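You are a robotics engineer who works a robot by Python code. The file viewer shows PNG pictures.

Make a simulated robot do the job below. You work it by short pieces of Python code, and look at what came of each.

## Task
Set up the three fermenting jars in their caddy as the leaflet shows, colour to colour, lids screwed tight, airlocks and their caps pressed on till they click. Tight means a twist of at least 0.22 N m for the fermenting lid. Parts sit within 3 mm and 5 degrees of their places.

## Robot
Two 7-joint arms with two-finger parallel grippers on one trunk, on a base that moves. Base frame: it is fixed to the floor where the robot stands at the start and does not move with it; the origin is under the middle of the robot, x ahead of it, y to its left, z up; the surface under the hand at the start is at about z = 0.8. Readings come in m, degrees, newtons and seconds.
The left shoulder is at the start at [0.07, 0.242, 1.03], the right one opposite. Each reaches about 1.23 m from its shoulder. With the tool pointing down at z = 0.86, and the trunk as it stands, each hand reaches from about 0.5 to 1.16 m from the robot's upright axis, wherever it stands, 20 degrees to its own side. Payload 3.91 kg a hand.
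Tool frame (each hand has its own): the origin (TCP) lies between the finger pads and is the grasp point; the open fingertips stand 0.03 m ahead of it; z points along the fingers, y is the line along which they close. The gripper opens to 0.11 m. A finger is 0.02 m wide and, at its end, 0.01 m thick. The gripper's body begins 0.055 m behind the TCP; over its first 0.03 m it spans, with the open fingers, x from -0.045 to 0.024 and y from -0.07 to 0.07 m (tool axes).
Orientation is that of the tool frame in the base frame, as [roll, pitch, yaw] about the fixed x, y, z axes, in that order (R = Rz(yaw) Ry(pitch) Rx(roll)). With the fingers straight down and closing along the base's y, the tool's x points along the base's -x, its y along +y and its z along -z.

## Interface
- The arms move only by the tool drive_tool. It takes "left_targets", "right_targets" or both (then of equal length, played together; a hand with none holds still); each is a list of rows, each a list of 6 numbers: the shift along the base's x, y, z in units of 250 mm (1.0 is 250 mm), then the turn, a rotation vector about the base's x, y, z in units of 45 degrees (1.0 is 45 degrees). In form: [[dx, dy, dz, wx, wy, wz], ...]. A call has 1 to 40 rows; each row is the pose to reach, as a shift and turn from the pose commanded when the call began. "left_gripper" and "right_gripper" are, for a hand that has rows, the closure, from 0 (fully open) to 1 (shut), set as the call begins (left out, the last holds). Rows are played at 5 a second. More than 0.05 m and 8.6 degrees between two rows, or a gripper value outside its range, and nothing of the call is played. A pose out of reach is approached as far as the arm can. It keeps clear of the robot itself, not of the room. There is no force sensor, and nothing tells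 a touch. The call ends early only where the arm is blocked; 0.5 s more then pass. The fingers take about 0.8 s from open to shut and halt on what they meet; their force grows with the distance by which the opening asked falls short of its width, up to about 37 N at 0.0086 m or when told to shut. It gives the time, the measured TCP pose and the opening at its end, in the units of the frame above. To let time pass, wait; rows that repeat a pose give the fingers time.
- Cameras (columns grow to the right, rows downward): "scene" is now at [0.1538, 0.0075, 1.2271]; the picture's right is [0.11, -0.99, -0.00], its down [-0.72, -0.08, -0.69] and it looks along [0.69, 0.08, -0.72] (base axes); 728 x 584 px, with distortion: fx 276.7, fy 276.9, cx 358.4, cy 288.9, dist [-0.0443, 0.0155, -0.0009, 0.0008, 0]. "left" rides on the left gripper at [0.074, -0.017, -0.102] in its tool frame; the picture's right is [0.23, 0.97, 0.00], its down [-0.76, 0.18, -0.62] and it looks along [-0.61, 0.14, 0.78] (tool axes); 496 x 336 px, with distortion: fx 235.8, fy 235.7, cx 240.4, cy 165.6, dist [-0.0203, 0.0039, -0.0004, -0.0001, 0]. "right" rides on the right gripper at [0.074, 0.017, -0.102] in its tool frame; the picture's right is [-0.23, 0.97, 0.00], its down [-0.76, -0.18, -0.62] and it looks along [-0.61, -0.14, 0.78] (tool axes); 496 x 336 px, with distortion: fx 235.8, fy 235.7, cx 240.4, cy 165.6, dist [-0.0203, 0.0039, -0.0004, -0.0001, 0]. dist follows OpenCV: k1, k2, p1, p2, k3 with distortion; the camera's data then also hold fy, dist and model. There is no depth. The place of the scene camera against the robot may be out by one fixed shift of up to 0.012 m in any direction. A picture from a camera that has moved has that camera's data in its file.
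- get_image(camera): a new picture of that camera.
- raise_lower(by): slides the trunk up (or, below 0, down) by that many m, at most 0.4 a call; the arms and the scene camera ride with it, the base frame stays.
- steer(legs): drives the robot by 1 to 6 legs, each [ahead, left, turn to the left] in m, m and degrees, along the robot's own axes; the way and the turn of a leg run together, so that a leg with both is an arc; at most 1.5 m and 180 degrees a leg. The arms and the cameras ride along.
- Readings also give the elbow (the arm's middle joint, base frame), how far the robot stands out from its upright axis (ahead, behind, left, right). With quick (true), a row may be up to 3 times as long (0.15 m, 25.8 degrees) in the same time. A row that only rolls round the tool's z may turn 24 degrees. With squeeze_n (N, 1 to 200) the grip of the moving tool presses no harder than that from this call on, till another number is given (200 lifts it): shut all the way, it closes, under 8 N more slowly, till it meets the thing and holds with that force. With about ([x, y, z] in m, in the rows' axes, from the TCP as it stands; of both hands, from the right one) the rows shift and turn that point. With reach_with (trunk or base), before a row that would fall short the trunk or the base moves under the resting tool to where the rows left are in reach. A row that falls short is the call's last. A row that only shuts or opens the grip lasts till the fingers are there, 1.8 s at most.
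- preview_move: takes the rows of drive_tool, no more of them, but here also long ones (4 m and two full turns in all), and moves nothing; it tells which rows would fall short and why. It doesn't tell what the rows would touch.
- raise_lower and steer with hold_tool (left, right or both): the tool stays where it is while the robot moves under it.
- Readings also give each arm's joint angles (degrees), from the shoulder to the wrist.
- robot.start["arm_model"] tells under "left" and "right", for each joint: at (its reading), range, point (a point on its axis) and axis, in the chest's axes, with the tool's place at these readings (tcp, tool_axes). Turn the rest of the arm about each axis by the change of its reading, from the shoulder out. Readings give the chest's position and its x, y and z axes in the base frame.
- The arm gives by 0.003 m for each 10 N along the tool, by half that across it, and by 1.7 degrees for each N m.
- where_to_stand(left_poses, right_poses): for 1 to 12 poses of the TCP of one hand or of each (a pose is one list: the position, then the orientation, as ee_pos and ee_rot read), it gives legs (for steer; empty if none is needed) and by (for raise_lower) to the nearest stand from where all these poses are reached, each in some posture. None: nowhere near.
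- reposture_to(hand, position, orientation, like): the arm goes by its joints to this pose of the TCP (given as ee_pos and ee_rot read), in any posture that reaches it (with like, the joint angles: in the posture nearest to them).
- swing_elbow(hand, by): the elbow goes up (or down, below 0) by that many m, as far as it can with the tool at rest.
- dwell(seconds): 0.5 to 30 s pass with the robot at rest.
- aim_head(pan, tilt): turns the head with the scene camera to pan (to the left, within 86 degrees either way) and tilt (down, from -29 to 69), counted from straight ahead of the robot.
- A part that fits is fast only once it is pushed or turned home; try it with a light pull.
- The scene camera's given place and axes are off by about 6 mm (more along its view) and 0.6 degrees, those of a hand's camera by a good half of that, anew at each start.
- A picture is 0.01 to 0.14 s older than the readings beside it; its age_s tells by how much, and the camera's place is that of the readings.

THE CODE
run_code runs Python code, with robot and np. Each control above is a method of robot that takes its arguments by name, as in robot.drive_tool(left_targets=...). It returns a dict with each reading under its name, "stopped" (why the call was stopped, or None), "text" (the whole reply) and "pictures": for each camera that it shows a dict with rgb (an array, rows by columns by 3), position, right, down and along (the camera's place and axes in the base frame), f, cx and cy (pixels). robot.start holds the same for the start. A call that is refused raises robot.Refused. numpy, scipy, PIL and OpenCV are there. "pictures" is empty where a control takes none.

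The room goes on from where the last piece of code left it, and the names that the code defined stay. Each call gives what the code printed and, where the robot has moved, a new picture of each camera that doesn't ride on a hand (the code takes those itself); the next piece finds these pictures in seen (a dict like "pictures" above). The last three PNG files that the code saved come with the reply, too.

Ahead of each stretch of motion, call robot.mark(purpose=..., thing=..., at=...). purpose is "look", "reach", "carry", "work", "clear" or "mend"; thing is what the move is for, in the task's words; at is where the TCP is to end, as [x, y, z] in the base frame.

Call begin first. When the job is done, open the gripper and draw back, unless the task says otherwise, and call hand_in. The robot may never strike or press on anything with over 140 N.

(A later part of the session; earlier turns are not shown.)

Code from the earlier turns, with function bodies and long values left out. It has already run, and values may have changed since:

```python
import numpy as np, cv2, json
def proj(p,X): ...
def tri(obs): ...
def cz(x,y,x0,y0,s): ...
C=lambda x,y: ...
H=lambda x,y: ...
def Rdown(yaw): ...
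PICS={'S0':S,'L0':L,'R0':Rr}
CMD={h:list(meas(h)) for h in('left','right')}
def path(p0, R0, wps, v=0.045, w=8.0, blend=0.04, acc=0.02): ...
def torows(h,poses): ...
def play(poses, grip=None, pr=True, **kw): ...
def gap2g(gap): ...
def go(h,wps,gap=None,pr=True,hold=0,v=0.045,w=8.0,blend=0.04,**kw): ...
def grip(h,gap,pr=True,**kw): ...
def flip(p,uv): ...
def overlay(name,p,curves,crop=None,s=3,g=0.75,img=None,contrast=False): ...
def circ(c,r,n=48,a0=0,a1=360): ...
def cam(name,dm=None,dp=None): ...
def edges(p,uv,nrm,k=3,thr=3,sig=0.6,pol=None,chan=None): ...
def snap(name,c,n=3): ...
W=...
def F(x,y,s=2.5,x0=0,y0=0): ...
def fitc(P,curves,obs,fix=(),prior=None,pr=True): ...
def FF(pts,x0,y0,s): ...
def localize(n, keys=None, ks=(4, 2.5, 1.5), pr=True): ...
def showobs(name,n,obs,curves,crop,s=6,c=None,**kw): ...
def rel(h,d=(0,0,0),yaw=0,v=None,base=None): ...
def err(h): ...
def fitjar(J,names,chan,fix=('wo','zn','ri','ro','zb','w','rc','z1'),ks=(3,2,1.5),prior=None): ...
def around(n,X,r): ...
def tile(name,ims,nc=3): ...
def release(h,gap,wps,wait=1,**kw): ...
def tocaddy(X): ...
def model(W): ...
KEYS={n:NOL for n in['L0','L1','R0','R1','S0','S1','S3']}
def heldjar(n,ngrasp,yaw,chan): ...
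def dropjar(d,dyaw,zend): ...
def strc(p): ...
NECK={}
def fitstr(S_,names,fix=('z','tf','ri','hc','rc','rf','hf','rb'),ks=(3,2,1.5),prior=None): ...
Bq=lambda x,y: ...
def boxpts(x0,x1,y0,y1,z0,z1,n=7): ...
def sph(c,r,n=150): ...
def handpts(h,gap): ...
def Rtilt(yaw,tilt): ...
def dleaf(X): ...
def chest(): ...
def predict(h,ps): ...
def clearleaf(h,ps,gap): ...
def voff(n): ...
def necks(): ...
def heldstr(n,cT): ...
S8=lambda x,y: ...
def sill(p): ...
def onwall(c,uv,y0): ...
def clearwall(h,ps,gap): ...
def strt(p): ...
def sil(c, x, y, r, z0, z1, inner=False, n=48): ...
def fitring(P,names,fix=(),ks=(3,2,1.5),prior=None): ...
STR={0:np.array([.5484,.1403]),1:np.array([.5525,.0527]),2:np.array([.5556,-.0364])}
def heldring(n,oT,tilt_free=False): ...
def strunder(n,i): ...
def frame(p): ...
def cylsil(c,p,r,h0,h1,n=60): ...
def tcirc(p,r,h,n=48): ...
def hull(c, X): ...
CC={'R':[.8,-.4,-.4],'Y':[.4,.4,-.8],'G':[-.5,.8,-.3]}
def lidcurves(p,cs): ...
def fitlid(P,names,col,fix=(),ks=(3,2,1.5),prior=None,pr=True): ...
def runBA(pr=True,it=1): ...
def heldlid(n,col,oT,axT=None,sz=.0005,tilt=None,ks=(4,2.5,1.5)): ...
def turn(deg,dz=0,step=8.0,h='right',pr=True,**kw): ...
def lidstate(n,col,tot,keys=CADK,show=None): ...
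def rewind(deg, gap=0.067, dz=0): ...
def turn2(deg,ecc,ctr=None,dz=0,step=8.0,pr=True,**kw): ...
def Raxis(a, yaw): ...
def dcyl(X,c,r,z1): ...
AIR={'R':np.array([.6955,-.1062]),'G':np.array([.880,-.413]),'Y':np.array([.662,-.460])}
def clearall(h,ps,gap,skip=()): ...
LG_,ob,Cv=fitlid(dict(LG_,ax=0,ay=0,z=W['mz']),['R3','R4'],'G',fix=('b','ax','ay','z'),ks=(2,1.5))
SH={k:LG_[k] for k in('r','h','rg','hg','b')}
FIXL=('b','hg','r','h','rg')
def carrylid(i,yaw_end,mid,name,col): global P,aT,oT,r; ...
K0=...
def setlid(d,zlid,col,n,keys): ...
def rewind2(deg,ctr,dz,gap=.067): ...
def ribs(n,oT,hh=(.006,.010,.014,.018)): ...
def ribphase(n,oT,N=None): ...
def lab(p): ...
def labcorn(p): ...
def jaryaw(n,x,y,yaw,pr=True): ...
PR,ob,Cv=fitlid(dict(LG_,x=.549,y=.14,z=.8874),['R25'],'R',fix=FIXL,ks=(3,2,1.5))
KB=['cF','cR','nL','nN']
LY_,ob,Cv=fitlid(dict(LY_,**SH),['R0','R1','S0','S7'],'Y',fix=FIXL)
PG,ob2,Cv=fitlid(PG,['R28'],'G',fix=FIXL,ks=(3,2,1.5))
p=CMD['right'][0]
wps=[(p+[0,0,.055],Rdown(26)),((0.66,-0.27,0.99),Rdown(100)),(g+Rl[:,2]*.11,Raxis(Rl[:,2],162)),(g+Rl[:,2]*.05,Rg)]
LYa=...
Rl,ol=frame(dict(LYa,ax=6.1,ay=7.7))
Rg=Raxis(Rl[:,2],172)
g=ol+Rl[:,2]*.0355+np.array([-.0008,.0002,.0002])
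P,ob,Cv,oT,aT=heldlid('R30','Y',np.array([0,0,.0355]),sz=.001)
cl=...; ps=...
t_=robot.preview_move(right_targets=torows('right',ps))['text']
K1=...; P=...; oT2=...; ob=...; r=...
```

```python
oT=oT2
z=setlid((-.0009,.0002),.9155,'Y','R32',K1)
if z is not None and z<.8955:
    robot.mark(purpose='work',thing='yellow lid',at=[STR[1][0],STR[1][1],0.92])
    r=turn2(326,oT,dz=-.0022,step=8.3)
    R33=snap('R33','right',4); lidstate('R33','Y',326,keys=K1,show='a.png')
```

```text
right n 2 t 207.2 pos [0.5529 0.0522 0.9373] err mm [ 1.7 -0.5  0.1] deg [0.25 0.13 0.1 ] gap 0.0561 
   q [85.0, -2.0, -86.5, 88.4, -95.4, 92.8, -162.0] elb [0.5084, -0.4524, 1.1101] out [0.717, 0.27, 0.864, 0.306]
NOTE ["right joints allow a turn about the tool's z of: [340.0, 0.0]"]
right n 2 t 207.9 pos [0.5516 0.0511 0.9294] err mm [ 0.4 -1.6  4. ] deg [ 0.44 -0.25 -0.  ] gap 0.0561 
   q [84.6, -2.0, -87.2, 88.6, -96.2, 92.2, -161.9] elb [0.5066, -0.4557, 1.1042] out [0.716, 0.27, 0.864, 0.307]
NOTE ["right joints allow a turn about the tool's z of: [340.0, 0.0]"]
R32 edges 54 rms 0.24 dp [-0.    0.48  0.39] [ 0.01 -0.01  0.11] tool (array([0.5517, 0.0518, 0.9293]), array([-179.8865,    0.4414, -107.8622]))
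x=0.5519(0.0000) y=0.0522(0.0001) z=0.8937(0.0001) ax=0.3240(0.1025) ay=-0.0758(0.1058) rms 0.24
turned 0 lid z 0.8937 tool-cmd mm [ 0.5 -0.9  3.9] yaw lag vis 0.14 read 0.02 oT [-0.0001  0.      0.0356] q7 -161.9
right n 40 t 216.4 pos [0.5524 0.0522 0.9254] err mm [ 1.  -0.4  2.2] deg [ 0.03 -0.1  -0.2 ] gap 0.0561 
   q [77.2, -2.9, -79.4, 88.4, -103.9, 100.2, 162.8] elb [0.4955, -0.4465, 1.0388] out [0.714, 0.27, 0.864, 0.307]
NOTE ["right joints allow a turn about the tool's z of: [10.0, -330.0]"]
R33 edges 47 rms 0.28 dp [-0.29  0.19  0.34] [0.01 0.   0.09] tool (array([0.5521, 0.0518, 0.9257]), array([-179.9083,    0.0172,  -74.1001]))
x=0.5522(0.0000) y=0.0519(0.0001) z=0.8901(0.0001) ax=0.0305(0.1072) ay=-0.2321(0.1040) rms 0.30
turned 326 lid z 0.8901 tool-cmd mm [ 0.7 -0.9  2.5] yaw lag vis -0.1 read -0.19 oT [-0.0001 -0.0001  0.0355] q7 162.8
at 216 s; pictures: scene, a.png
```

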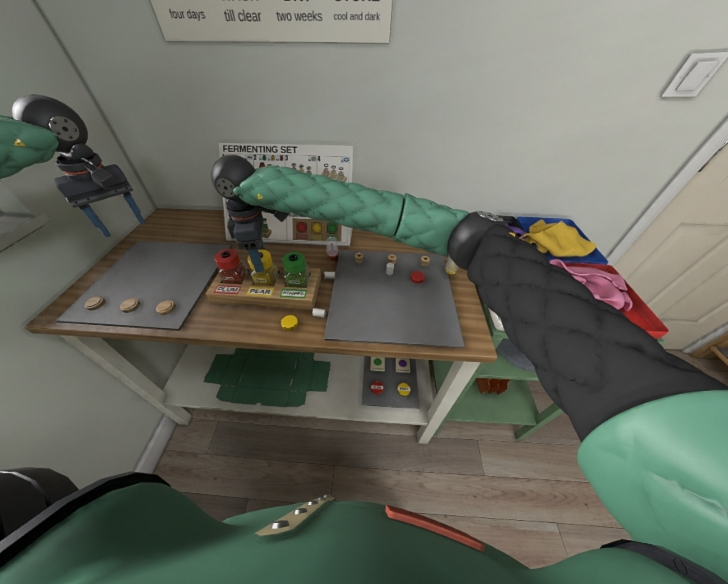

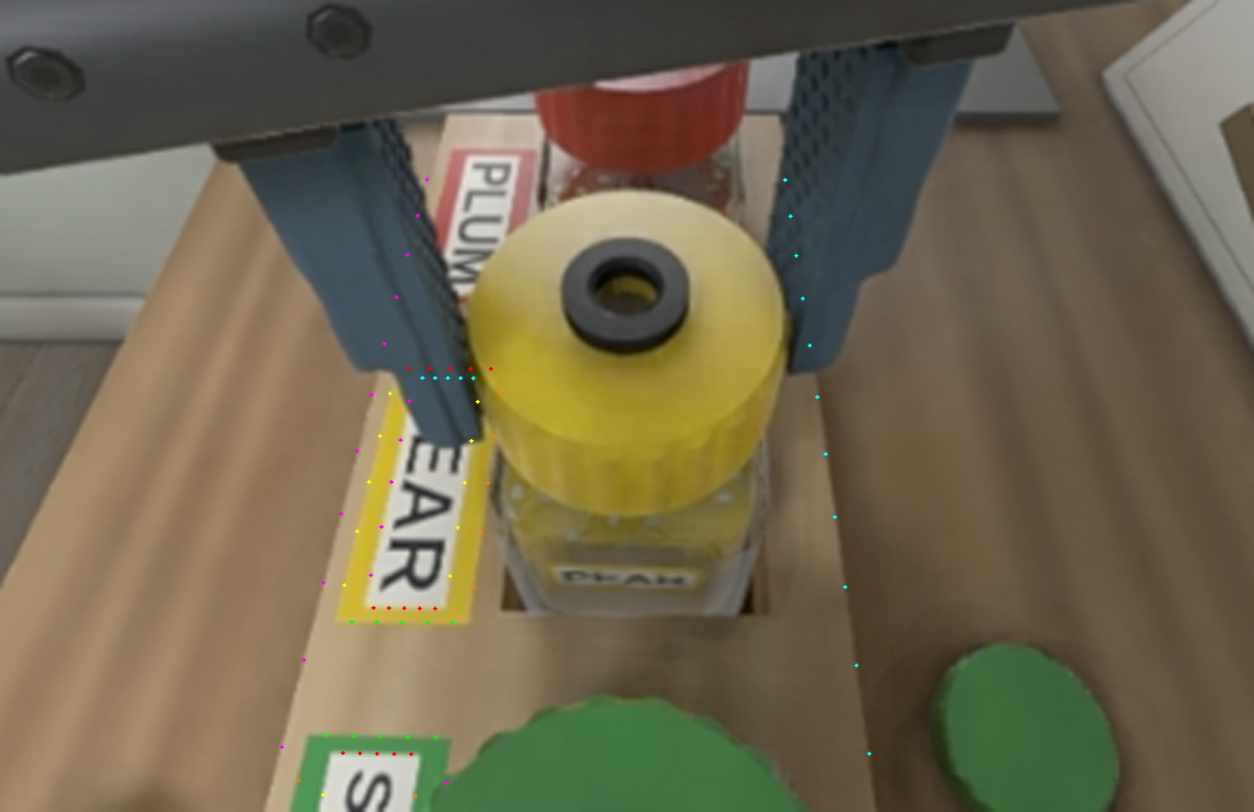

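```python
r=rewind2(326,(.5517,.0527),.0005,gap=.065)
r=grip('right',0,squeeze_n=17)
R34=snap('R34','right',3); oT=np.array([0,0,.0335]); lidstate('R34','Y',326,keys=K1)
P,ob,Cv,oT,aT2=heldlid('R34','Y',oT,aT,tilt=.5)
r=turn2(328,oT,dz=-.003,step=8.3)
R35=snap('R35','right',6); lidstate('R35','Y',654,keys=K1)
P,ob=jaryaw('R35',.5525,.052,-93); print(ribphase('R34',oT),ribphase('R35',oT))
showobs('a.png','R35',ob,list(lab(P).values()),(150,130,350,310),5)
```

```text
NOTE ["right joints allow a turn about the tool's z of: [10.0, -330.0]"]
right n 15 t 220.3 pos [0.5531 0.0527 0.9251] err mm [1.4 0.  1.4] deg [0.03 0.1  0.2 ] gap 0.0648 
   q [87.8, -2.1, -90.8, 88.3, -92.5, 88.8, -162.0] elb [0.5088, -0.4536, 1.13] out [0.716, 0.27, 0.864, 0.306]
NOTE ["right joints allow a turn about the tool's z of: [340.0, 0.0]"]
right n 1 t 221.4 pos [0.5517 0.0526 0.9237] err mm [ 0.  -0.1  0. ] deg [-0.1   0.03  0.2 ] gap 0.056 
   q [87.9, -2.1, -90.9, 88.4, -92.6, 88.9, -161.9] elb [0.5085, -0.4541, 1.1314] out [0.715, 0.27, 0.864, 0.306]
NOTE ["right joints allow a turn about the tool's z of: [340.0, 0.0]"]
R34 edges 55 rms 0.28 dp [ 0.46 -0.04  0.26] [-0.01 -0.02  0.15] tool (array([0.5518, 0.0523, 0.9243]), array([-179.9489,   -0.1364, -107.6172]))
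x=0.5516(0.0000) y=0.0517(0.0001) z=0.8904(0.0001) ax=-0.0509(0.1077) ay=-0.0957(0.1036) rms 0.26
turned 326 lid z 0.8904 tool-cmd mm [ 0.1 -0.4  0.6] yaw lag vis 0.38 read 0.23 oT [0.0006 0.     0.0338] q7 -161.9
x=0.5516(0.0000) y=0.0517(0.0001) z=0.8904(0.0001) ax=-0.0256(0.1092) ay=-0.0617(0.1031) rms 0.26
right n 40 t 229.7 pos [0.5518 0.0529 0.9221] err mm [0.4 0.2 1.4] deg [ 0.32 -0.02  0.8 ] gap 0.0566 
   q [77.1, -2.8, -80.0, 88.4, -103.8, 99.4, 164.0] elb [0.4919, -0.4449, 1.0396] out [0.715, 0.27, 0.864, 0.307]
NOTE ["right joints allow a turn about the tool's z of: [10.0, -330.0]"]
R35 edges 44 rms 0.21 dp [ 0.4  -0.43 -0.33] [-0.   -0.02  0.07] tool (array([0.5525, 0.0524, 0.9215]), array([-179.9582,    0.1678,  -75.1955]))
x=0.5530(0.0000) y=0.0508(0.0001) z=0.8878(0.0001) ax=0.2430(0.1054) ay=-0.0540(0.1017) rms 0.29
turned 654 lid z 0.8878 tool-cmd mm [ 1.2 -0.4  0.9] yaw lag vis 0.8 read 0.74 oT [0.0018 0.     0.0337] q7 164.0
R35 jar at 0.5523 0.0522 twist -4.65
(np.int64(24), np.float64(3.17), np.float64(3.28)) (np.int64(24), np.float64(-6.33), np.float64(5.11))
at 230 s; pictures: scene, a.png
```

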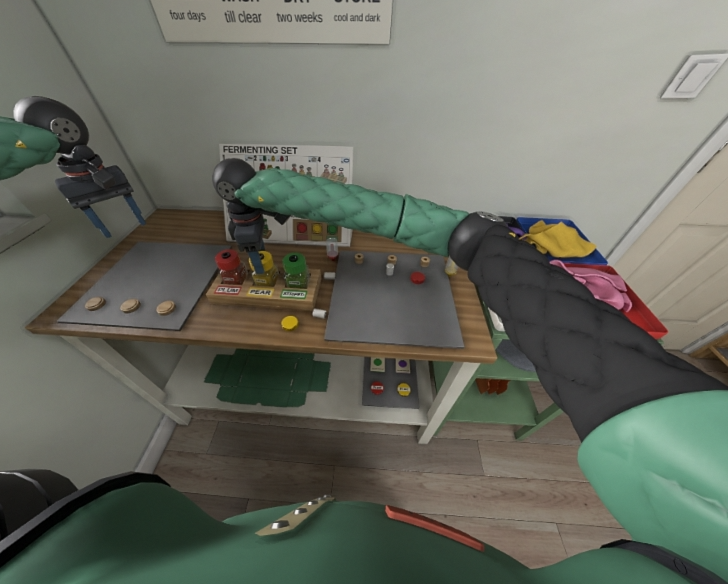

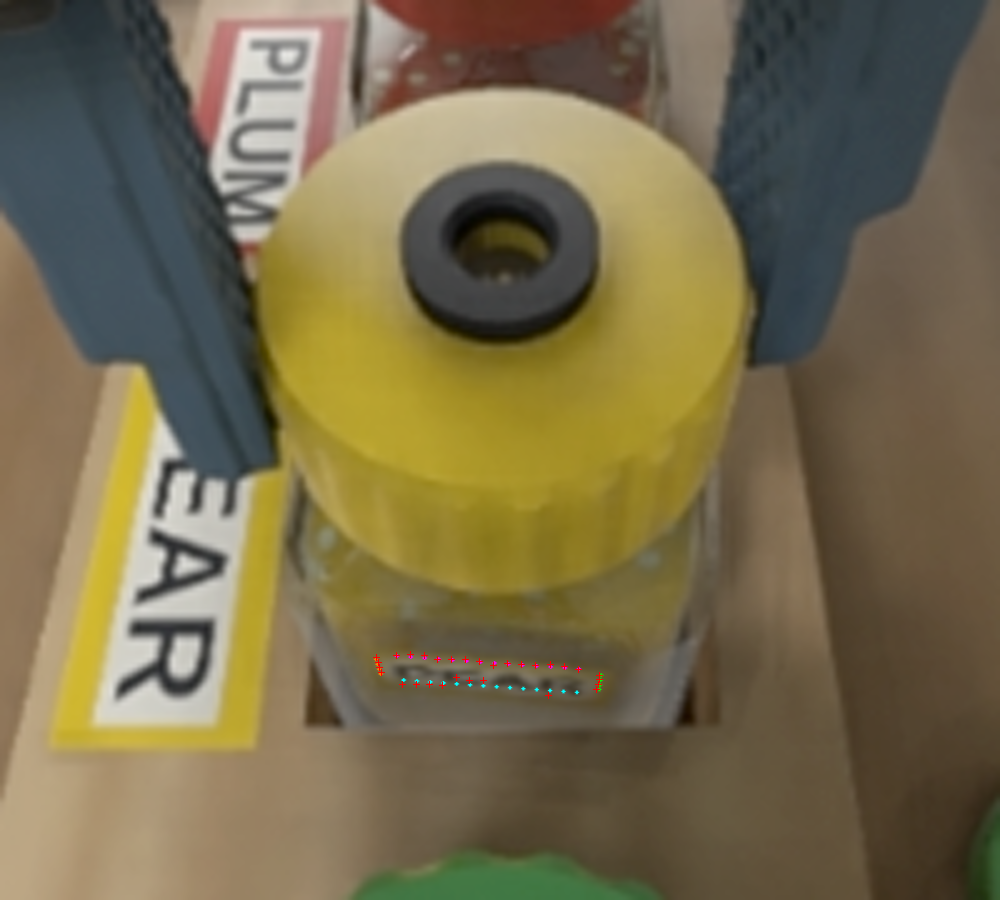

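```python
robot.mark(purpose='work',thing='yellow jar',at=[.5525,.0524,0.921])
r=turn2(-6.6,np.array([.0012,0,0]),step=3.3)
robot.mark(purpose='clear',thing='yellow lid',at=[.5525,.0524,0.97])
r=grip('right',.066,squeeze_n=200,pr=False)
R36=snap('R36','right',6); KEYS['R36']=K1; localize('R36',K1)
P,ob=jaryaw('R36',.5525,.052,-88); PY,ob2,Cv=fitlid(dict(LG_,x=.5525,y=.052,z=.8876),['R36'],'Y',fix=FIXL,ks=(3,2,1.5))
ims=[showobs(None,'R36',ob,list(lab(P).values()),(180,190,320,300),3.4)]
for n,k,r_ in [('R6','R',50),('R7','R',50),('R0','Y',28),('R1','Y',28),('S0','Y',22),('L0','R',28),('R0','G',24),('S0','G',18)]:
    ims.append(overlay(None,cam(n),[],around(n,np.r_[AIR[k],.838],r_),240/r_,contrast=True))
tile('a.png',ims,3)
```

```text
right n 2 t 230.5 pos [0.5508 0.0524 0.9222] err mm [-0.5 -0.3  1.5] deg [ 0.16 -0.15 -0.2 ] gap 0.0562 
   q [77.5, -2.8, -80.4, 88.4, -103.4, 99.1, 158.4] elb [0.4944, -0.4485, 1.0443] out [0.714, 0.27, 0.864, 0.307]
NOTE ["right joints allow a turn about the tool's z of: [20.0, -330.0]"]
NOTE ["right joints allow a turn about the tool's z of: [20.0, -330.0]"]
R36 edges 47 rms 0.28 dp [ 0.23  0.28 -0.07] [ 0.03 -0.01  0.12] tool (array([0.5519, 0.0518, 0.9217]), array([-179.9995,    0.0536,  -69.4581]))
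R36 jar at 0.5513 0.0516 twist 1.27
x=0.5524(0.0001) y=0.0504(0.0001) z=0.8878(0.0001) ax=0.4855(0.1767) ay=-0.5665(0.1799) rms 0.40
at 231 s; pictures: scene, a.png
```

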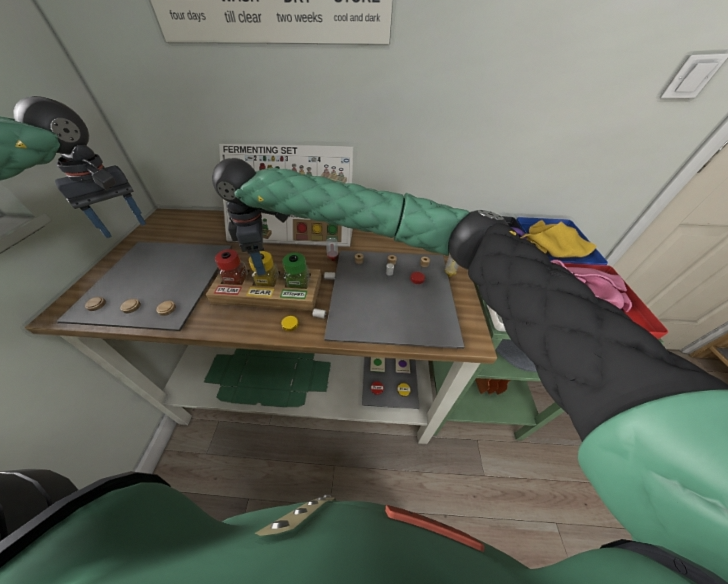

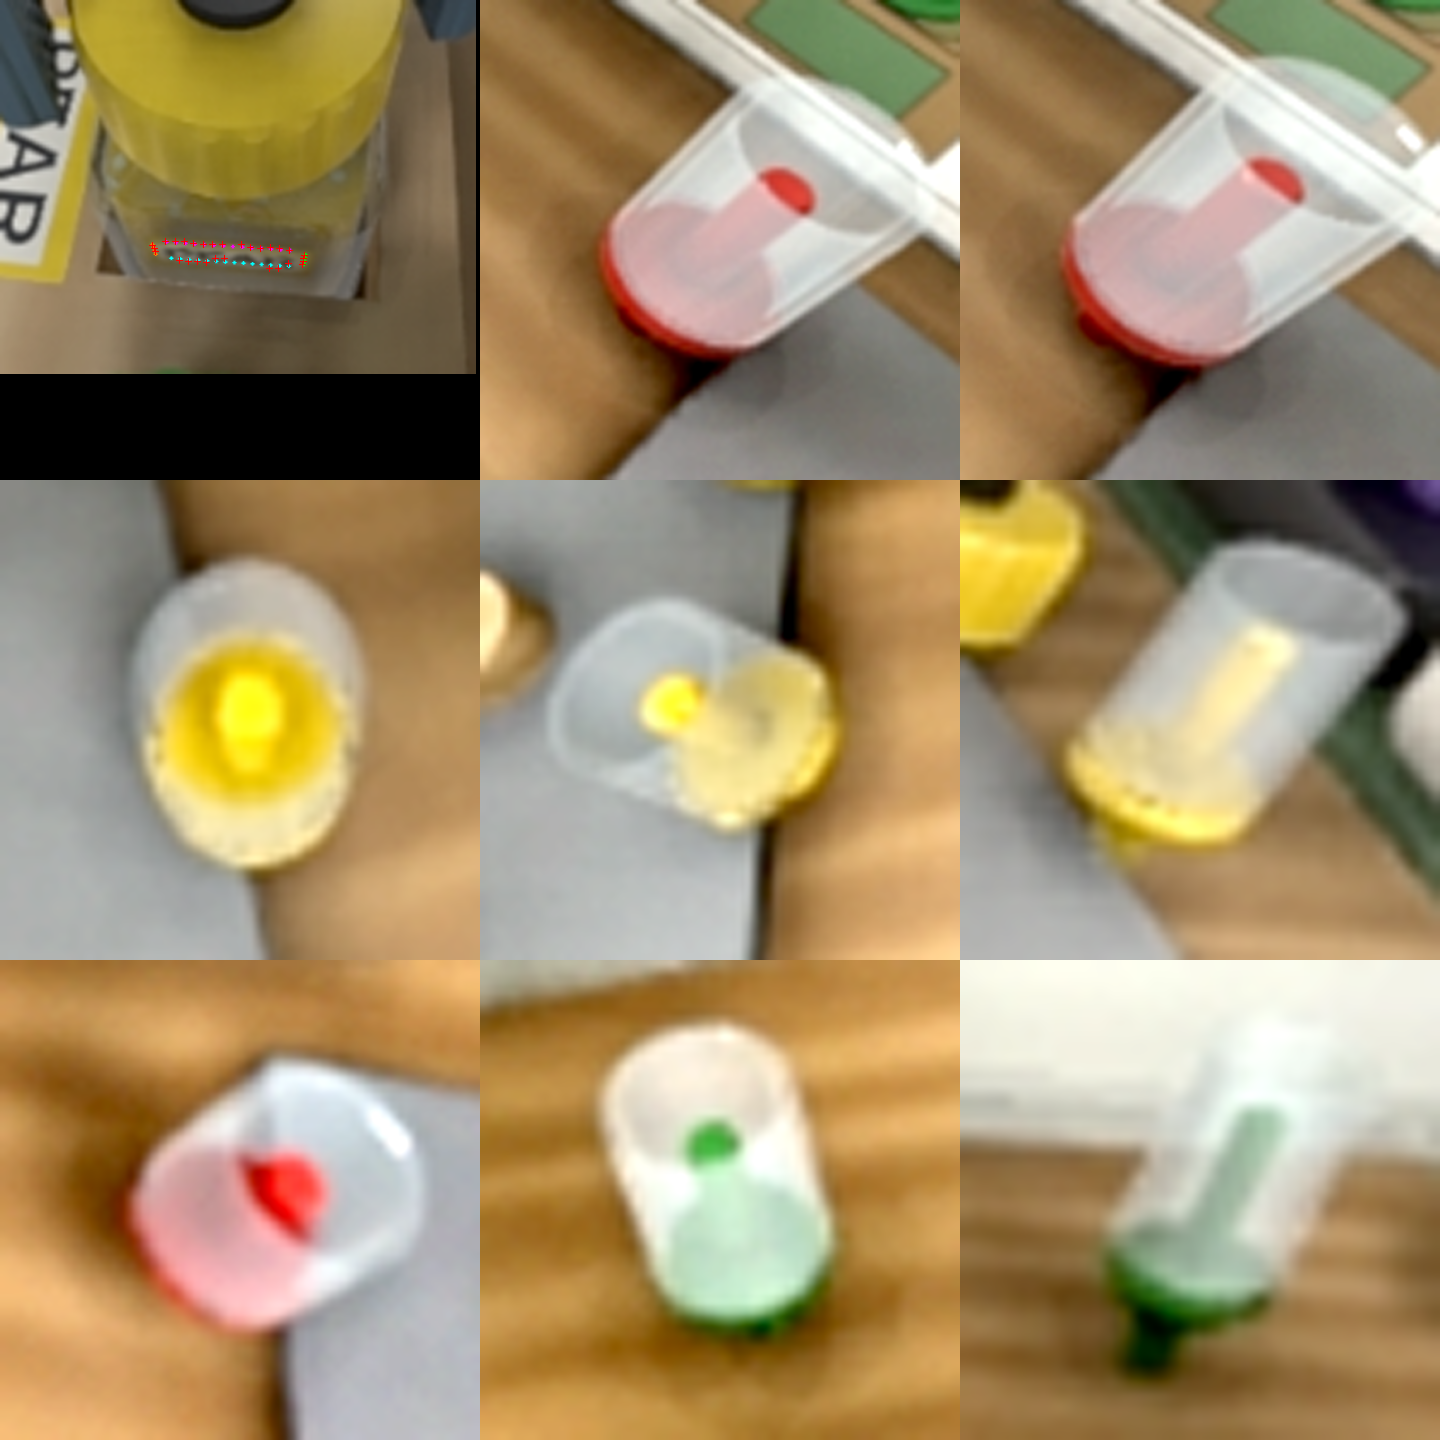

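```python
def TT(n,k,r_,col,row,pts):
    x0,y0,_,_=around(n,np.r_[AIR[k],.838],r_); s=240/r_; out=[cz(x-480*col,y-480*row,x0,y0,s) for x,y in pts]
    return [tuple(flip(PICS[n],o)) for o in out]
def airc(p):
    o={}
    for k in'RYG':
        x,y=p[k+'x'],p[k+'y']; z=.8003
        o[k+'tt']=np.array([x,y,z+p['ht']]); o[k+'tc']=circ((x,y,z+p['ht']),p['rt']); o[k+'rim']=circ((x,y,z+p['H']),p['ro']); o[k+'rin']=circ((x,y,z+p['H']),p['ri'])
        o[k+'b']=circ((x,y,z+p['hs']),p['rb']); o[k+'s']=circ((x,y,z),p['rs'])
    return o
ob=[('R6','Rtt',TT('R6','R',50,1,0,[(787,190)])[0]),('R6','Rtc',TT('R6','R',50,1,0,[(758,176),(815,208)])),('R6','Rb',TT('R6','R',50,1,0,[(602,268),(650,335),(720,357)])),('R6','Rrim',TT('R6','R',50,1,0,[(790,72)])),('R6','Rrin',TT('R6','R',50,1,0,[(740,130),(850,215)])),
('R7','Rtt',TT('R7','R',50,2,0,[(1275,180)])[0]),('R7','Rb',TT('R7','R',50,2,0,[(1062,262),(1200,365)])),('R7','Rs',TT('R7','R',50,2,0,[(1082,335)])),('R7','Rrim',TT('R7','R',50,2,0,[(1285,55)])),
('L0','Rtt',TT('L0','R',28,0,2,[(297,1185)])[0]),('L0','Rrim',TT('L0','R',28,0,2,[(285,1055),(422,1190)])),
('S0','Ys',TT('S0','Y',22,2,1,[(1125,858)])),('S0','Ytt',TT('S0','Y',22,2,1,[(1272,640)])[0]),('S0','Yrim',TT('S0','Y',22,2,1,[(1408,620),(1265,538)])),('S0','Yb',TT('S0','Y',22,2,1,[(1180,842)])),
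('R0','Ytt',TT('R0','Y',28,0,1,[(248,705)])[0]),('R0','Yrim',TT('R0','Y',28,0,1,[(248,556),(130,685),(365,690)])),('R0','Yb',TT('R0','Y',28,0,1,[(252,872)])),
('R1','Ytt',TT('R1','Y',28,1,1,[(672,705)])[0]),('R1','Yrim',TT('R1','Y',28,1,1,[(545,720),(665,597)])),
('R0','Gtt',TT('R0','G',24,1,2,[(712,1142)])[0]),('R0','Grim',TT('R0','G',24,1,2,[(715,1022),(600,1110)])),
('S0','Gs',TT('S0','G',18,2,2,[(1148,1375)])),('S0','Gtt',TT('S0','G',18,2,2,[(1263,1115)])[0]),('R29','Gs',FF([(448,211)],0,60,2.5)),('R12','Rs',FF([(496,179)],60,90,3.3))]
AP=fitc(dict(Rx=.6955,Ry=-.106,Yx=.665,Yy=-.46,Gx=.88,Gy=-.413,ht=.058,rt=.005,H=.072,ro=.018,ri=.016,hs=.016,rb=.018,rs=.005),airc,ob,prior={'rs':(.005,.0005)})
Cv=airc(AP)
tile('a.png',[overlay(None,cam(n),[Cv[k+c] for c in('tc','rim','rin','b','s')],around(n,np.r_[AIR[k],.838],r_),200/r_,contrast=True) for n,k,r_ in [('R6','R',55),('R7','R',55),('R12','R',45),('S0','Y',22),('R0','Y',28),('S0','G',18)]])
```

```text
Rx=0.6960(0.0003) Ry=-0.1055(0.0001) Yx=0.6620(0.0003) Yy=-0.4598(0.0003) Gx=0.8793(0.0005) Gy=-0.4137(0.0005) ht=0.0596(0.0004) rt=0.0051(0.0002) H=0.0725(0.0006) ro=0.0174(0.0003) ri=0.0136(0.0007) hs=0.0214(0.0010) rb=0.0175(0.0005) rs=0.0050(0.0002) rms 0.44
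at 231 s; pictures: a.png
```

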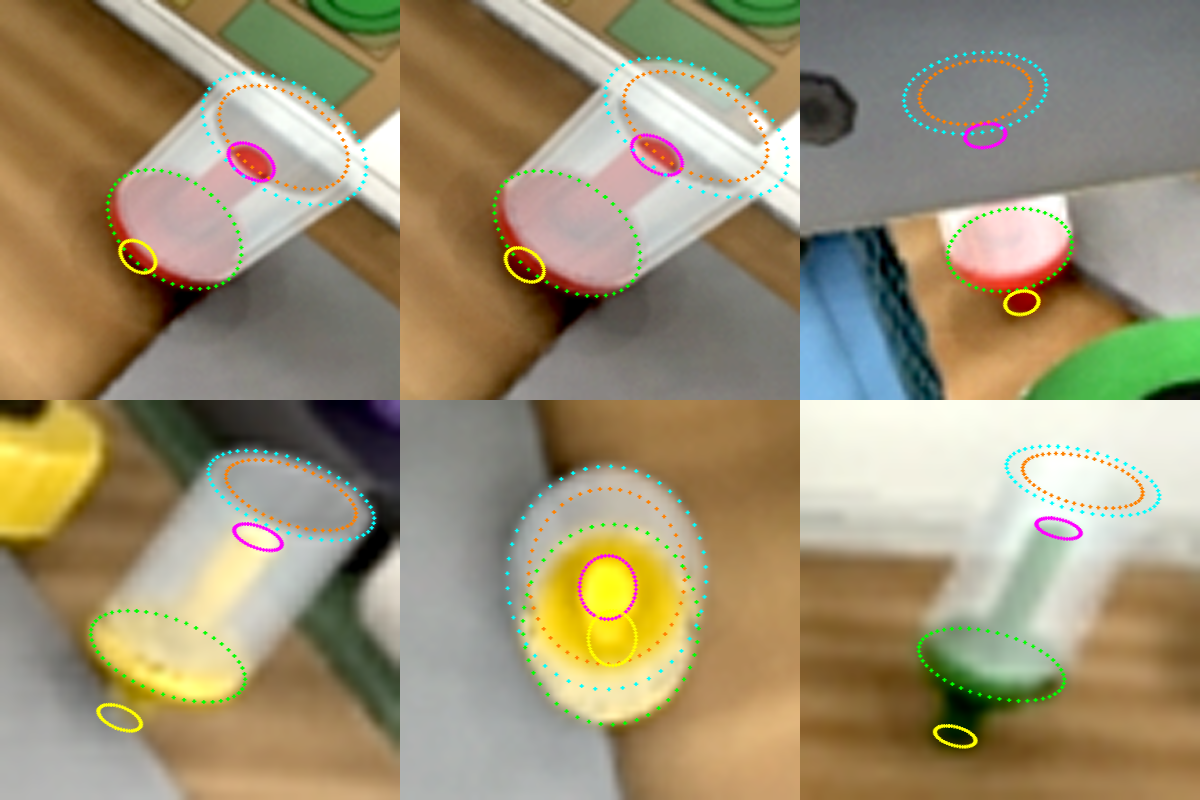

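```python
AIR={k:np.array([AP[k+'x'],AP[k+'y']]) for k in'RYG'}
p=CMD['right'][0]; q=np.r_[AIR['R'],0.915]
robot.mark(purpose='reach',thing='red airlock',at=list(np.r_[AIR['R'],0.858]))
ps=path(*CMD['right'],[(p+[0,0,.05],None),(q+[0,0,.05],Rdown(-75)),(q,None)],blend=.025); predict('right',ps); print(clearall('right',ps,.06,skip='R'))
r=play({'right':ps[:3]}) if 0 else play({'right':ps},{'right':gap2g(.064)})
R37=snap('R37','right',8); KEYS['R37']=['nL','nF','cF','cR']; localize('R37',KEYS['R37'])
Cv=airc(AP)
overlay('a.png',cam('R37'),[model(W)[k] for k in KEYS['R37']],None,2.5)
overlay('b.png',cam('R37'),[Cv['R'+c] for c in('tc','rim','b')],around('R37',np.r_[AIR['R'],.85],55),9)
```

```text
pred q end [  78.   10.  -78.   85. -103.   98.  147.] elbow end [ 0.4981 -0.5628  1.05  ] max elbow y -0.437 max err 0.0002
{'leaf': np.float64(0.066), 'airY': np.float64(0.26), 'airG': np.float64(0.273)}
right n 9 t 234.0 pos [ 0.6953 -0.1037  0.9141] err mm [-0.7  1.8 -0.9] deg [0.07 0.12 0.2 ] gap 0.0643 
   q [77.8, 10.1, -77.8, 84.4, -103.5, 98.1, 146.5] elb [0.4968, -0.5699, 1.0473] out [0.856, 0.27, 0.863, 0.38]
NOTE ["right joints allow a turn about the tool's z of: [30.0, -310.0]"]
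R37 edges 30 rms 0.23 dp [-0.01  0.26  0.14] [ 0.01 -0.01  0.01] tool (array([ 0.6957, -0.1044,  0.9139]), array([179.94  ,   0.0393, -74.7716]))
at 234 s; pictures: scene, a.png, b.png
```

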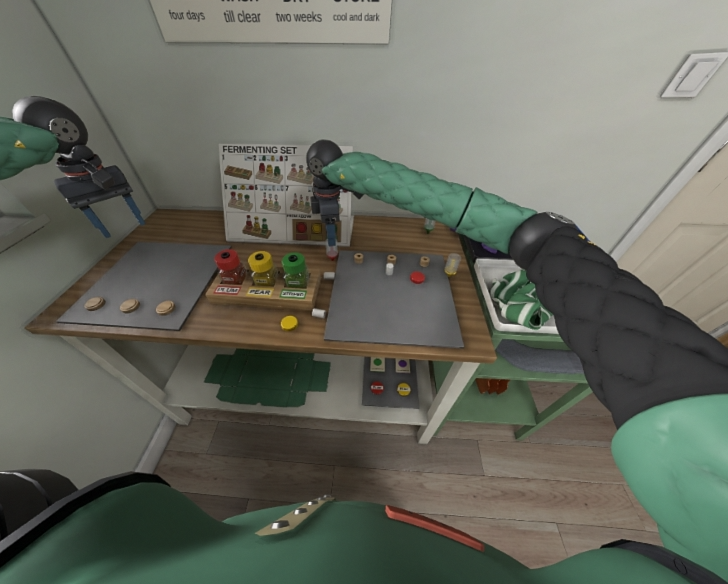

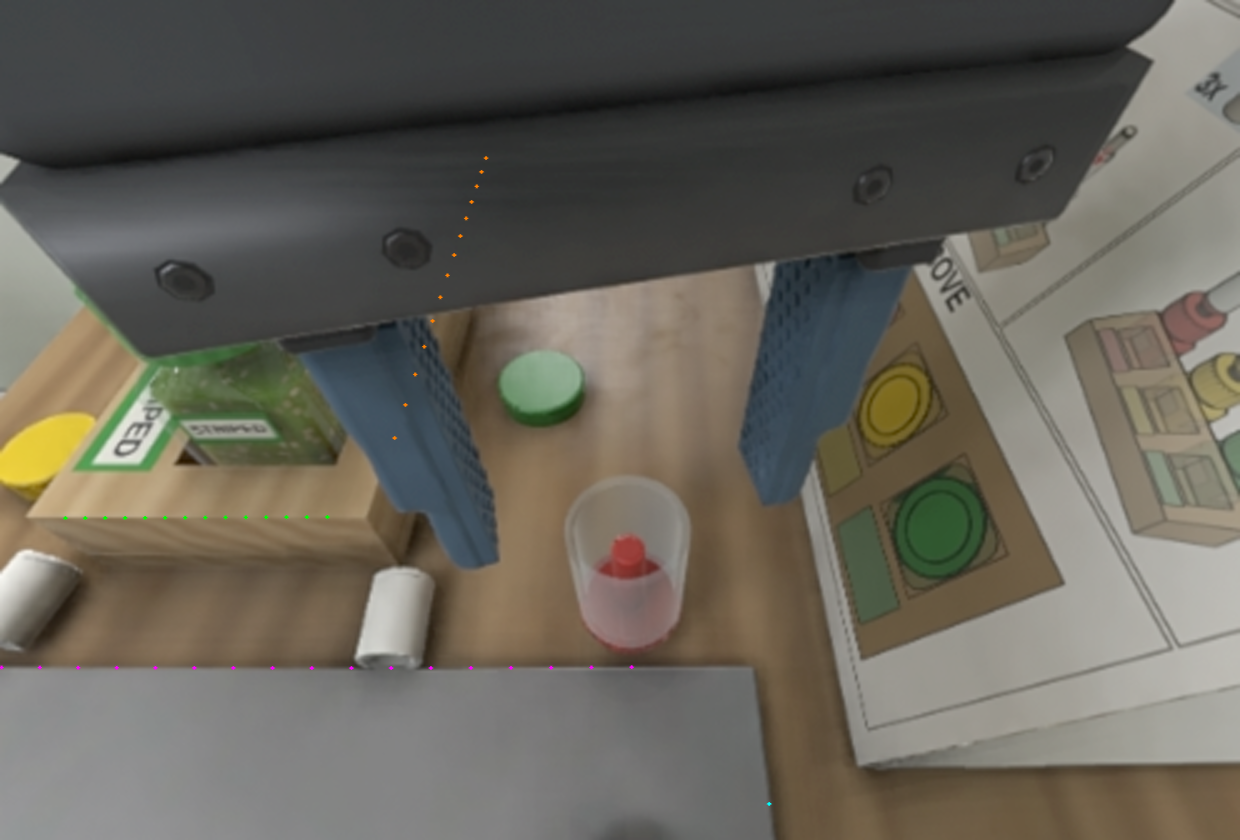

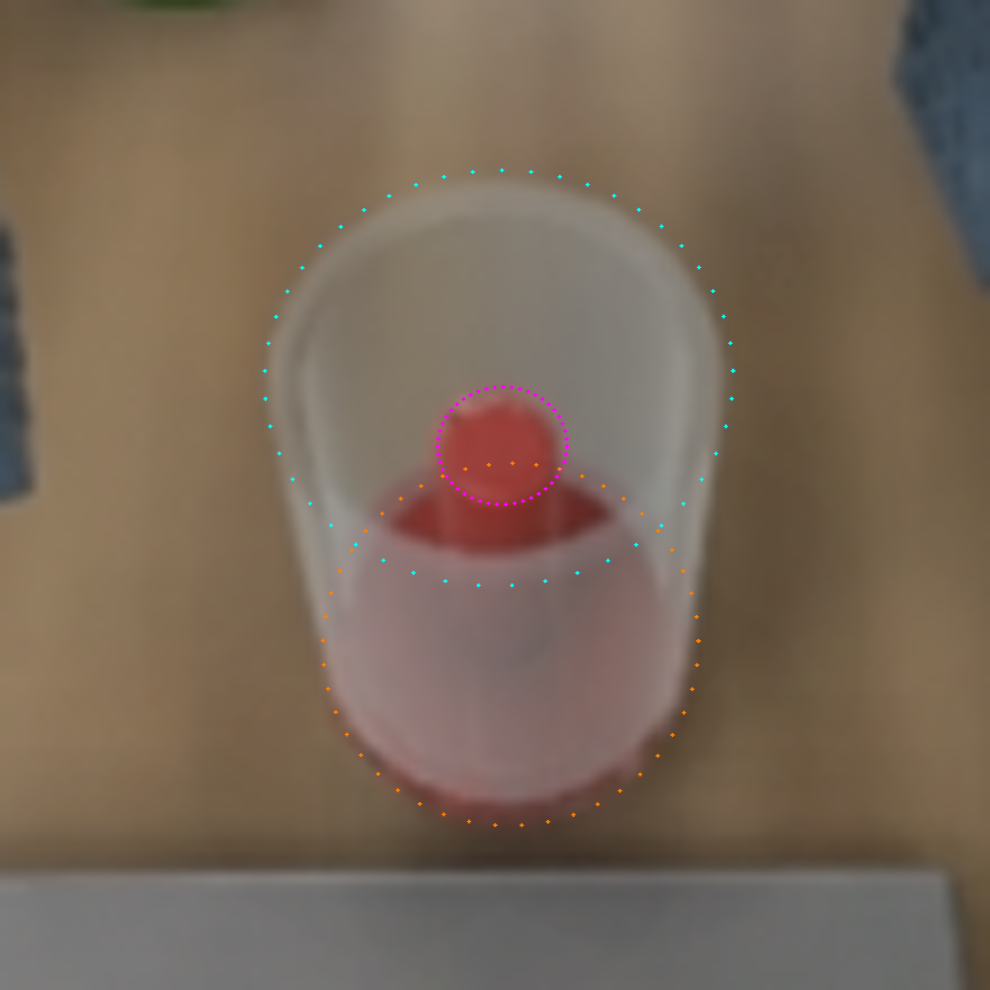

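```python
x0,y0,_,_=around('R37',np.r_[AIR['R'],.85],55); G9=lambda pts:FF(pts,x0,y0,9)
_airc=airc
def airc2(p):
    o=_airc(p); o['Rcb']=circ((p['Rx'],p['Ry'],.8003+p['hb']),p['ro']); return o
ob2=[o for o in ob if o[1]!='Rrin']+[('R37','Rrim',G9([(500,183),(265,380),(725,370)])),('R37','Rrin',G9([(500,210),(298,375),(693,370),(497,554)])),('R37','Rtc',G9([(436,452),(560,452),(500,400)])),('R37','Rcb',G9([(510,803),(327,660),(692,660)])),('R37','Rb',G9([(510,822)]))]*3
AP=fitc(dict(AP,hb=.024),airc2,ob2,prior={'rs':(.005,.0005),'rb':(.017,.0003)})
AIR={k:np.array([AP[k+'x'],AP[k+'y']]) for k in'RYG'}; print(voff('R37'))
g=np.r_[AIR['R'],0.8585]+voff('R37')*[.7,.7,0]
r=go('right',[(g+[0,0,.04],None,.025),(g,None,.02)],gap=.056)
R38=snap('R38','right',8); KEYS['R38']=['nL','nF','cF','cR']; localize('R38',KEYS['R38'])
Cv=airc2(AP)
overlay('b.png',cam('R38'),[Cv['R'+c] for c in('tc','rim','rin','b','cb')],(175,100,325,270),6)
```

```text
Rx=0.6958(0.0001) Ry=-0.1059(0.0001) Yx=0.6620(0.0002) Yy=-0.4598(0.0002) Gx=0.8795(0.0004) Gy=-0.4136(0.0004) ht=0.0591(0.0002) rt=0.0048(0.0001) H=0.0721(0.0002) ro=0.0171(0.0001) ri=0.0146(0.0001) hs=0.0210(0.0004) rb=0.0170(0.0001) rs=0.0050(0.0002) hb=0.0272(0.0006) rms 0.35
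[ 0.0003 -0.0011  0.0011]
right n 4 t 235.3 pos [ 0.6971 -0.1075  0.8604] err mm [ 1.  -0.8  1.9] deg [-0.05  0.19  0.2 ] gap 0.0563 
   q [74.9, 10.3, -79.9, 83.4, -106.0, 95.0, 145.6] elb [0.4907, -0.571, 1.0207] out [0.857, 0.27, 0.863, 0.381]
NOTE ["right joints allow a turn about the tool's z of: [40.0, -310.0]"]
R38 edges 23 rms 0.3 dp [-0.04  0.92 -0.14] [ 0.01 -0.03 -0.  ] tool (array([ 0.6966, -0.1066,  0.859 ]), array([179.8651,  -0.0332, -74.7944]))
at 235 s; pictures: scene, b.png
```

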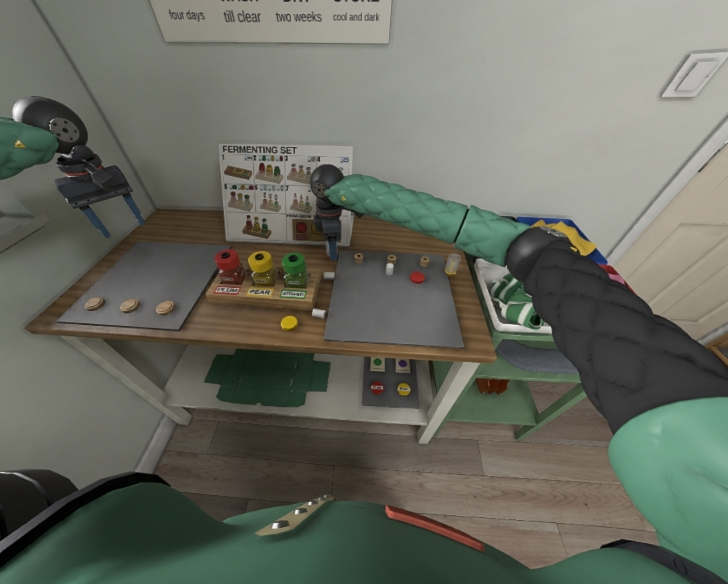

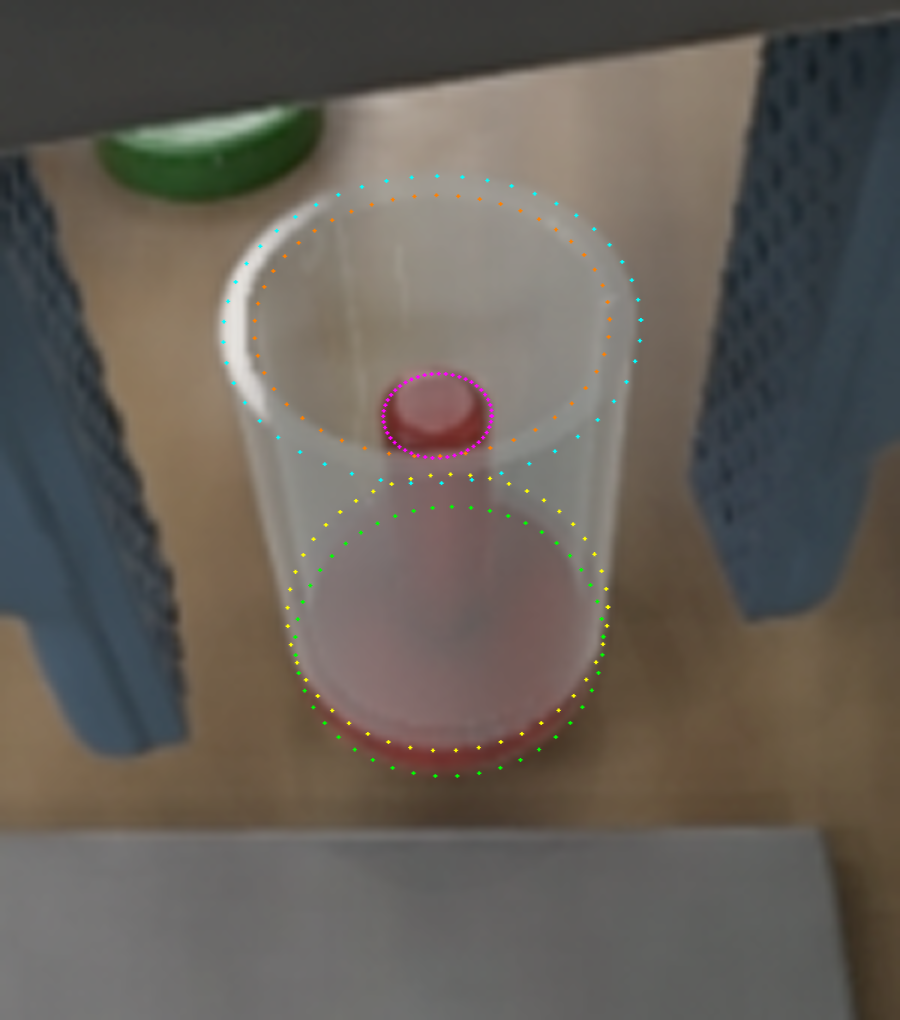

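```python
r=play({'right':[rel('right',(-.0007,.0002,0))]},{'right':1.0},squeeze_n=7)
if r['right_finger_gap']>.036: r=grip('right',0)
R39=snap('R39','right',8); localize('R39',KEYS['R38'])
def airm(p,c=None):
    return {'rim':tcirc(p,AP['ro'],AP['H'],60),'rin':tcirc(p,AP['ri'],AP['H'],60),'tc':tcirc(p,AP['rt'],AP['ht'],24),'cb':tcirc(p,AP['ro'],AP['hb'],60),'b':tcirc(p,AP['rb'],AP['hs'],60),'s':tcirc(p,.005,0,24)}
A0=dict(x=AP['Rx'],y=AP['Ry'],z=.8003,ax=0,ay=0)
tile('a.png',[overlay(None,cam(n),[airm(A0)[k] for k in('rim','rin','tc','cb','b')],(190,110,310,250),6) for n in('R38','R39')])
```

```text
right n 1 t 237.4 pos [ 0.6956 -0.1071  0.8584] err mm [ 0.2 -0.6 -0.1] deg [-0.12  0.07 -0.1 ] gap 0.0334 
   q [74.9, 10.3, -79.8, 83.6, -106.0, 95.0, 146.1] elb [0.492, -0.5715, 1.0195] out [0.856, 0.27, 0.863, 0.381]
NOTE ["right joints allow a turn about the tool's z of: [40.0, -310.0]"]
R39 edges 23 rms 0.31 dp [-0.04  1.05  0.45] [ 0.01  0.01 -0.04] tool (array([ 0.6955, -0.1064,  0.8597]), array([179.886 ,  -0.0734, -75.1244]))
at 237 s; pictures: scene, a.png
```

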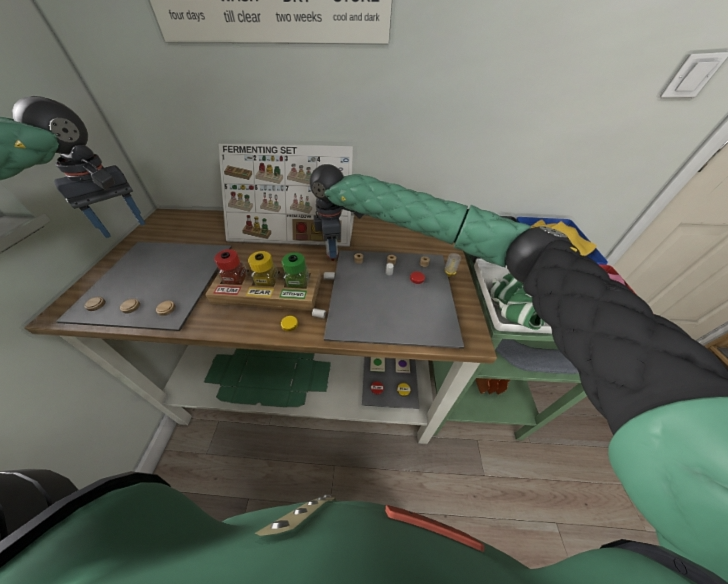

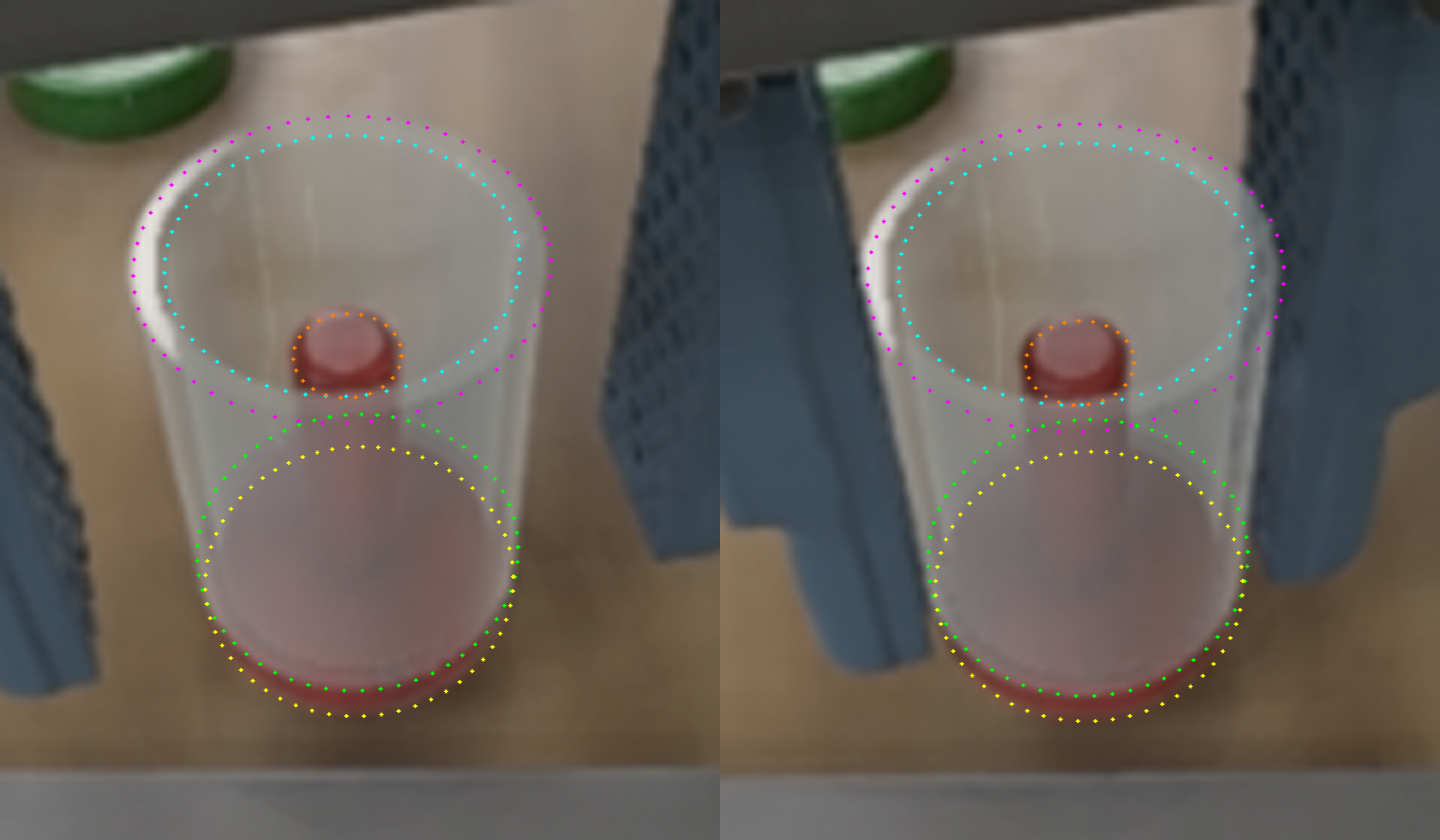

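```python
def arcmask(c,X,ctr,lo,hi):
    u=c['position'][:2]-ctr[:2]; u/=np.linalg.norm(u); d=X[:,:2]-X[:,:2].mean(0); d/=np.linalg.norm(d,axis=1,keepdims=True); m=d@u
    idx=np.where((m>=lo)&(m<=hi))[0]; return idx
def airobs(n,P,col,k):
    c=cam(n); M=airm(P); o=frame(P)[1]; ob=[]; q=dict(c); q.pop('name'); q['mask']=np.zeros((336,496),bool)
    for key,lo,hi,chan,thr in (('tc',-1,.15,CC[col],3),('cb',.45,1,np.array([.58]*3)-.8*np.array(CC[col]),3),('rim',-1,-.2,None,2.5),('rin',.93,1,CC[col],3)):
        X=M[key][:-1]; uv=proj(c,X); tg=np.roll(uv,-1,0)-np.roll(uv,1,0); tg/=np.linalg.norm(tg,axis=1,keepdims=True); nn=np.c_[-tg[:,1],tg[:,0]]; nn*=np.sign(((uv.mean(0)-uv)*nn).sum(1))[:,None]
        i=arcmask(c,X,o,lo,hi); e,ok=edges(q,uv[i],nn[i],k,thr,chan=chan)
        if ok.any(): ob.append((n,key,e[ok]))
    return ob
def fitair(n,P,col,prior,fix=(),ks=(2.5,1.5),pr=True):
    for k in ks:
        ob=airobs(n,P,col,k); P=fitc(P,airm,ob,fix=fix,prior=prior,pr=pr and k==ks[-1])
    return P,ob
def inhand(n,P):
    t,R=cam(n)['tool']; Rl,ol=frame(P); return R.T@(ol-t),R.T@Rl[:,2]
def fromhand(n,oT,aT):
    t,R=cam(n)['tool']; o=t+R@oT; a=R@aT; return dict(x=o[0],y=o[1],z=o[2],ax=np.degrees(-a[1]),ay=np.degrees(a[0]))
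for n in('R37','R38','R39'):
    P,ob=fitair(n,A0,'R',{'z':(.8003,.0002)}); print(n,inhand(n,P))
Pr,ob=fitair('R39',A0,'R',None,fix=('z','ax','ay')); oA,aA=inhand('R39',Pr); print(oA,aA)
a=showobs(None,'R39',ob,[airm(Pr)[k] for k in('rim','tc','cb')],(190,110,310,250),5)
Rq=Rdown(-68); h=np.array([PR['x'],PR['y'],.9225])-Rq@oA
robot.mark(purpose='carry',thing='red airlock',at=list(h-[0,0,.025]))
p=CMD['right'][0]
ps=path(*CMD['right'],[(p+[0,0,.07],None),((0.66,-0.04,1.005),None),(h+[0,0,.022],Rq),(h,None)],blend=.03); predict('right',ps)
r=play({'right':ps},{'right':1.0},squeeze_n=200)
R40=snap('R40','right',8); KEYS['R40']=K0; localize('R40',K0)
P0_=fromhand('R40',oA,aA); P,ob=fitair('R40',P0_,'R',{'z':(P0_['z'],.0002)}); print(P0_,inhand('R40',P))
b=showobs(None,'R40',ob,[airm(P0_)[k] for k in('rim','tc','cb')]+[lidcurves(PR,{'a':cam('R40')})[k] for k in('as','ag')],(170,110,330,310),5)
tile('a.png',[a,b])
```

```text
x=0.6959(0.0002) y=-0.1056(0.0001) z=0.8002(0.0001) ax=0.2627(0.1228) ay=-0.2255(0.1796) rms 0.21
R37 (array([ 0.0013, -0.0001,  0.1137]), array([ 0.0027,  0.006 , -1.    ]))
x=0.6956(0.0002) y=-0.1057(0.0001) z=0.8004(0.0001) ax=-0.1166(0.1111) ay=-0.1109(0.1826) rms 0.32
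R38 (array([-0.0011,  0.0006,  0.0585]), array([-0.0019,  0.0037, -1.    ]))
x=0.6955(0.0002) y=-0.1061(0.0001) z=0.8007(0.0001) ax=-0.3604(0.1566) ay=-0.1405(0.2318) rms 0.41
R39 (array([-0.0003, -0.0002,  0.059 ]), array([-0.0054,  0.0027, -1.    ]))
x=0.6953(0.0001) y=-0.1054(0.0001) rms 0.48
[-0.001  -0.0002  0.0594] [ 0.0013  0.002  -1.    ]
pred q end [  82.  -13.  -78.   77. -101.  101.  156.] elbow end [ 0.4865 -0.3477  1.0896] max elbow y -0.347 max err 0.0002
right n 11 t 240.1 pos [0.5496 0.1385 0.9819] err mm [ 0.5 -0.7  0. ] deg [0.02 0.22 0.  ] gap 0.0328 
   q [84.9, -11.9, -81.0, 77.6, -97.3, 98.2, 156.4] elb [0.4908, -0.3603, 1.1109] out [0.71, 0.27, 0.864, 0.316]
NOTE ["right joints allow a turn about the tool's z of: [20.0, -320.0]"]
R40 edges 60 rms 0.21 dp [-0.45  0.32  0.63] [0.04 0.02 0.09] tool (array([0.5489, 0.1381, 0.9829]), array([179.7934,   0.2067, -67.8827]))
x=0.5490(0.0003) y=0.1384(0.0002) z=0.9235(0.0001) ax=-0.4258(0.1844) ay=-0.2071(0.3053) rms 0.48
{'x': np.float64(0.5484674525604747), 'y': np.float64(0.1392096555247291), 'z': np.float64(0.9234828698533399), 'ax': np.float64(0.22457447112362935), 'ay': np.float64(0.19127457704390277)} (array([-0.0001, -0.0004,  0.0594]), array([-0.0119,  0.0042, -0.9999]))
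at 240 s; pictures: scene, a.png
```

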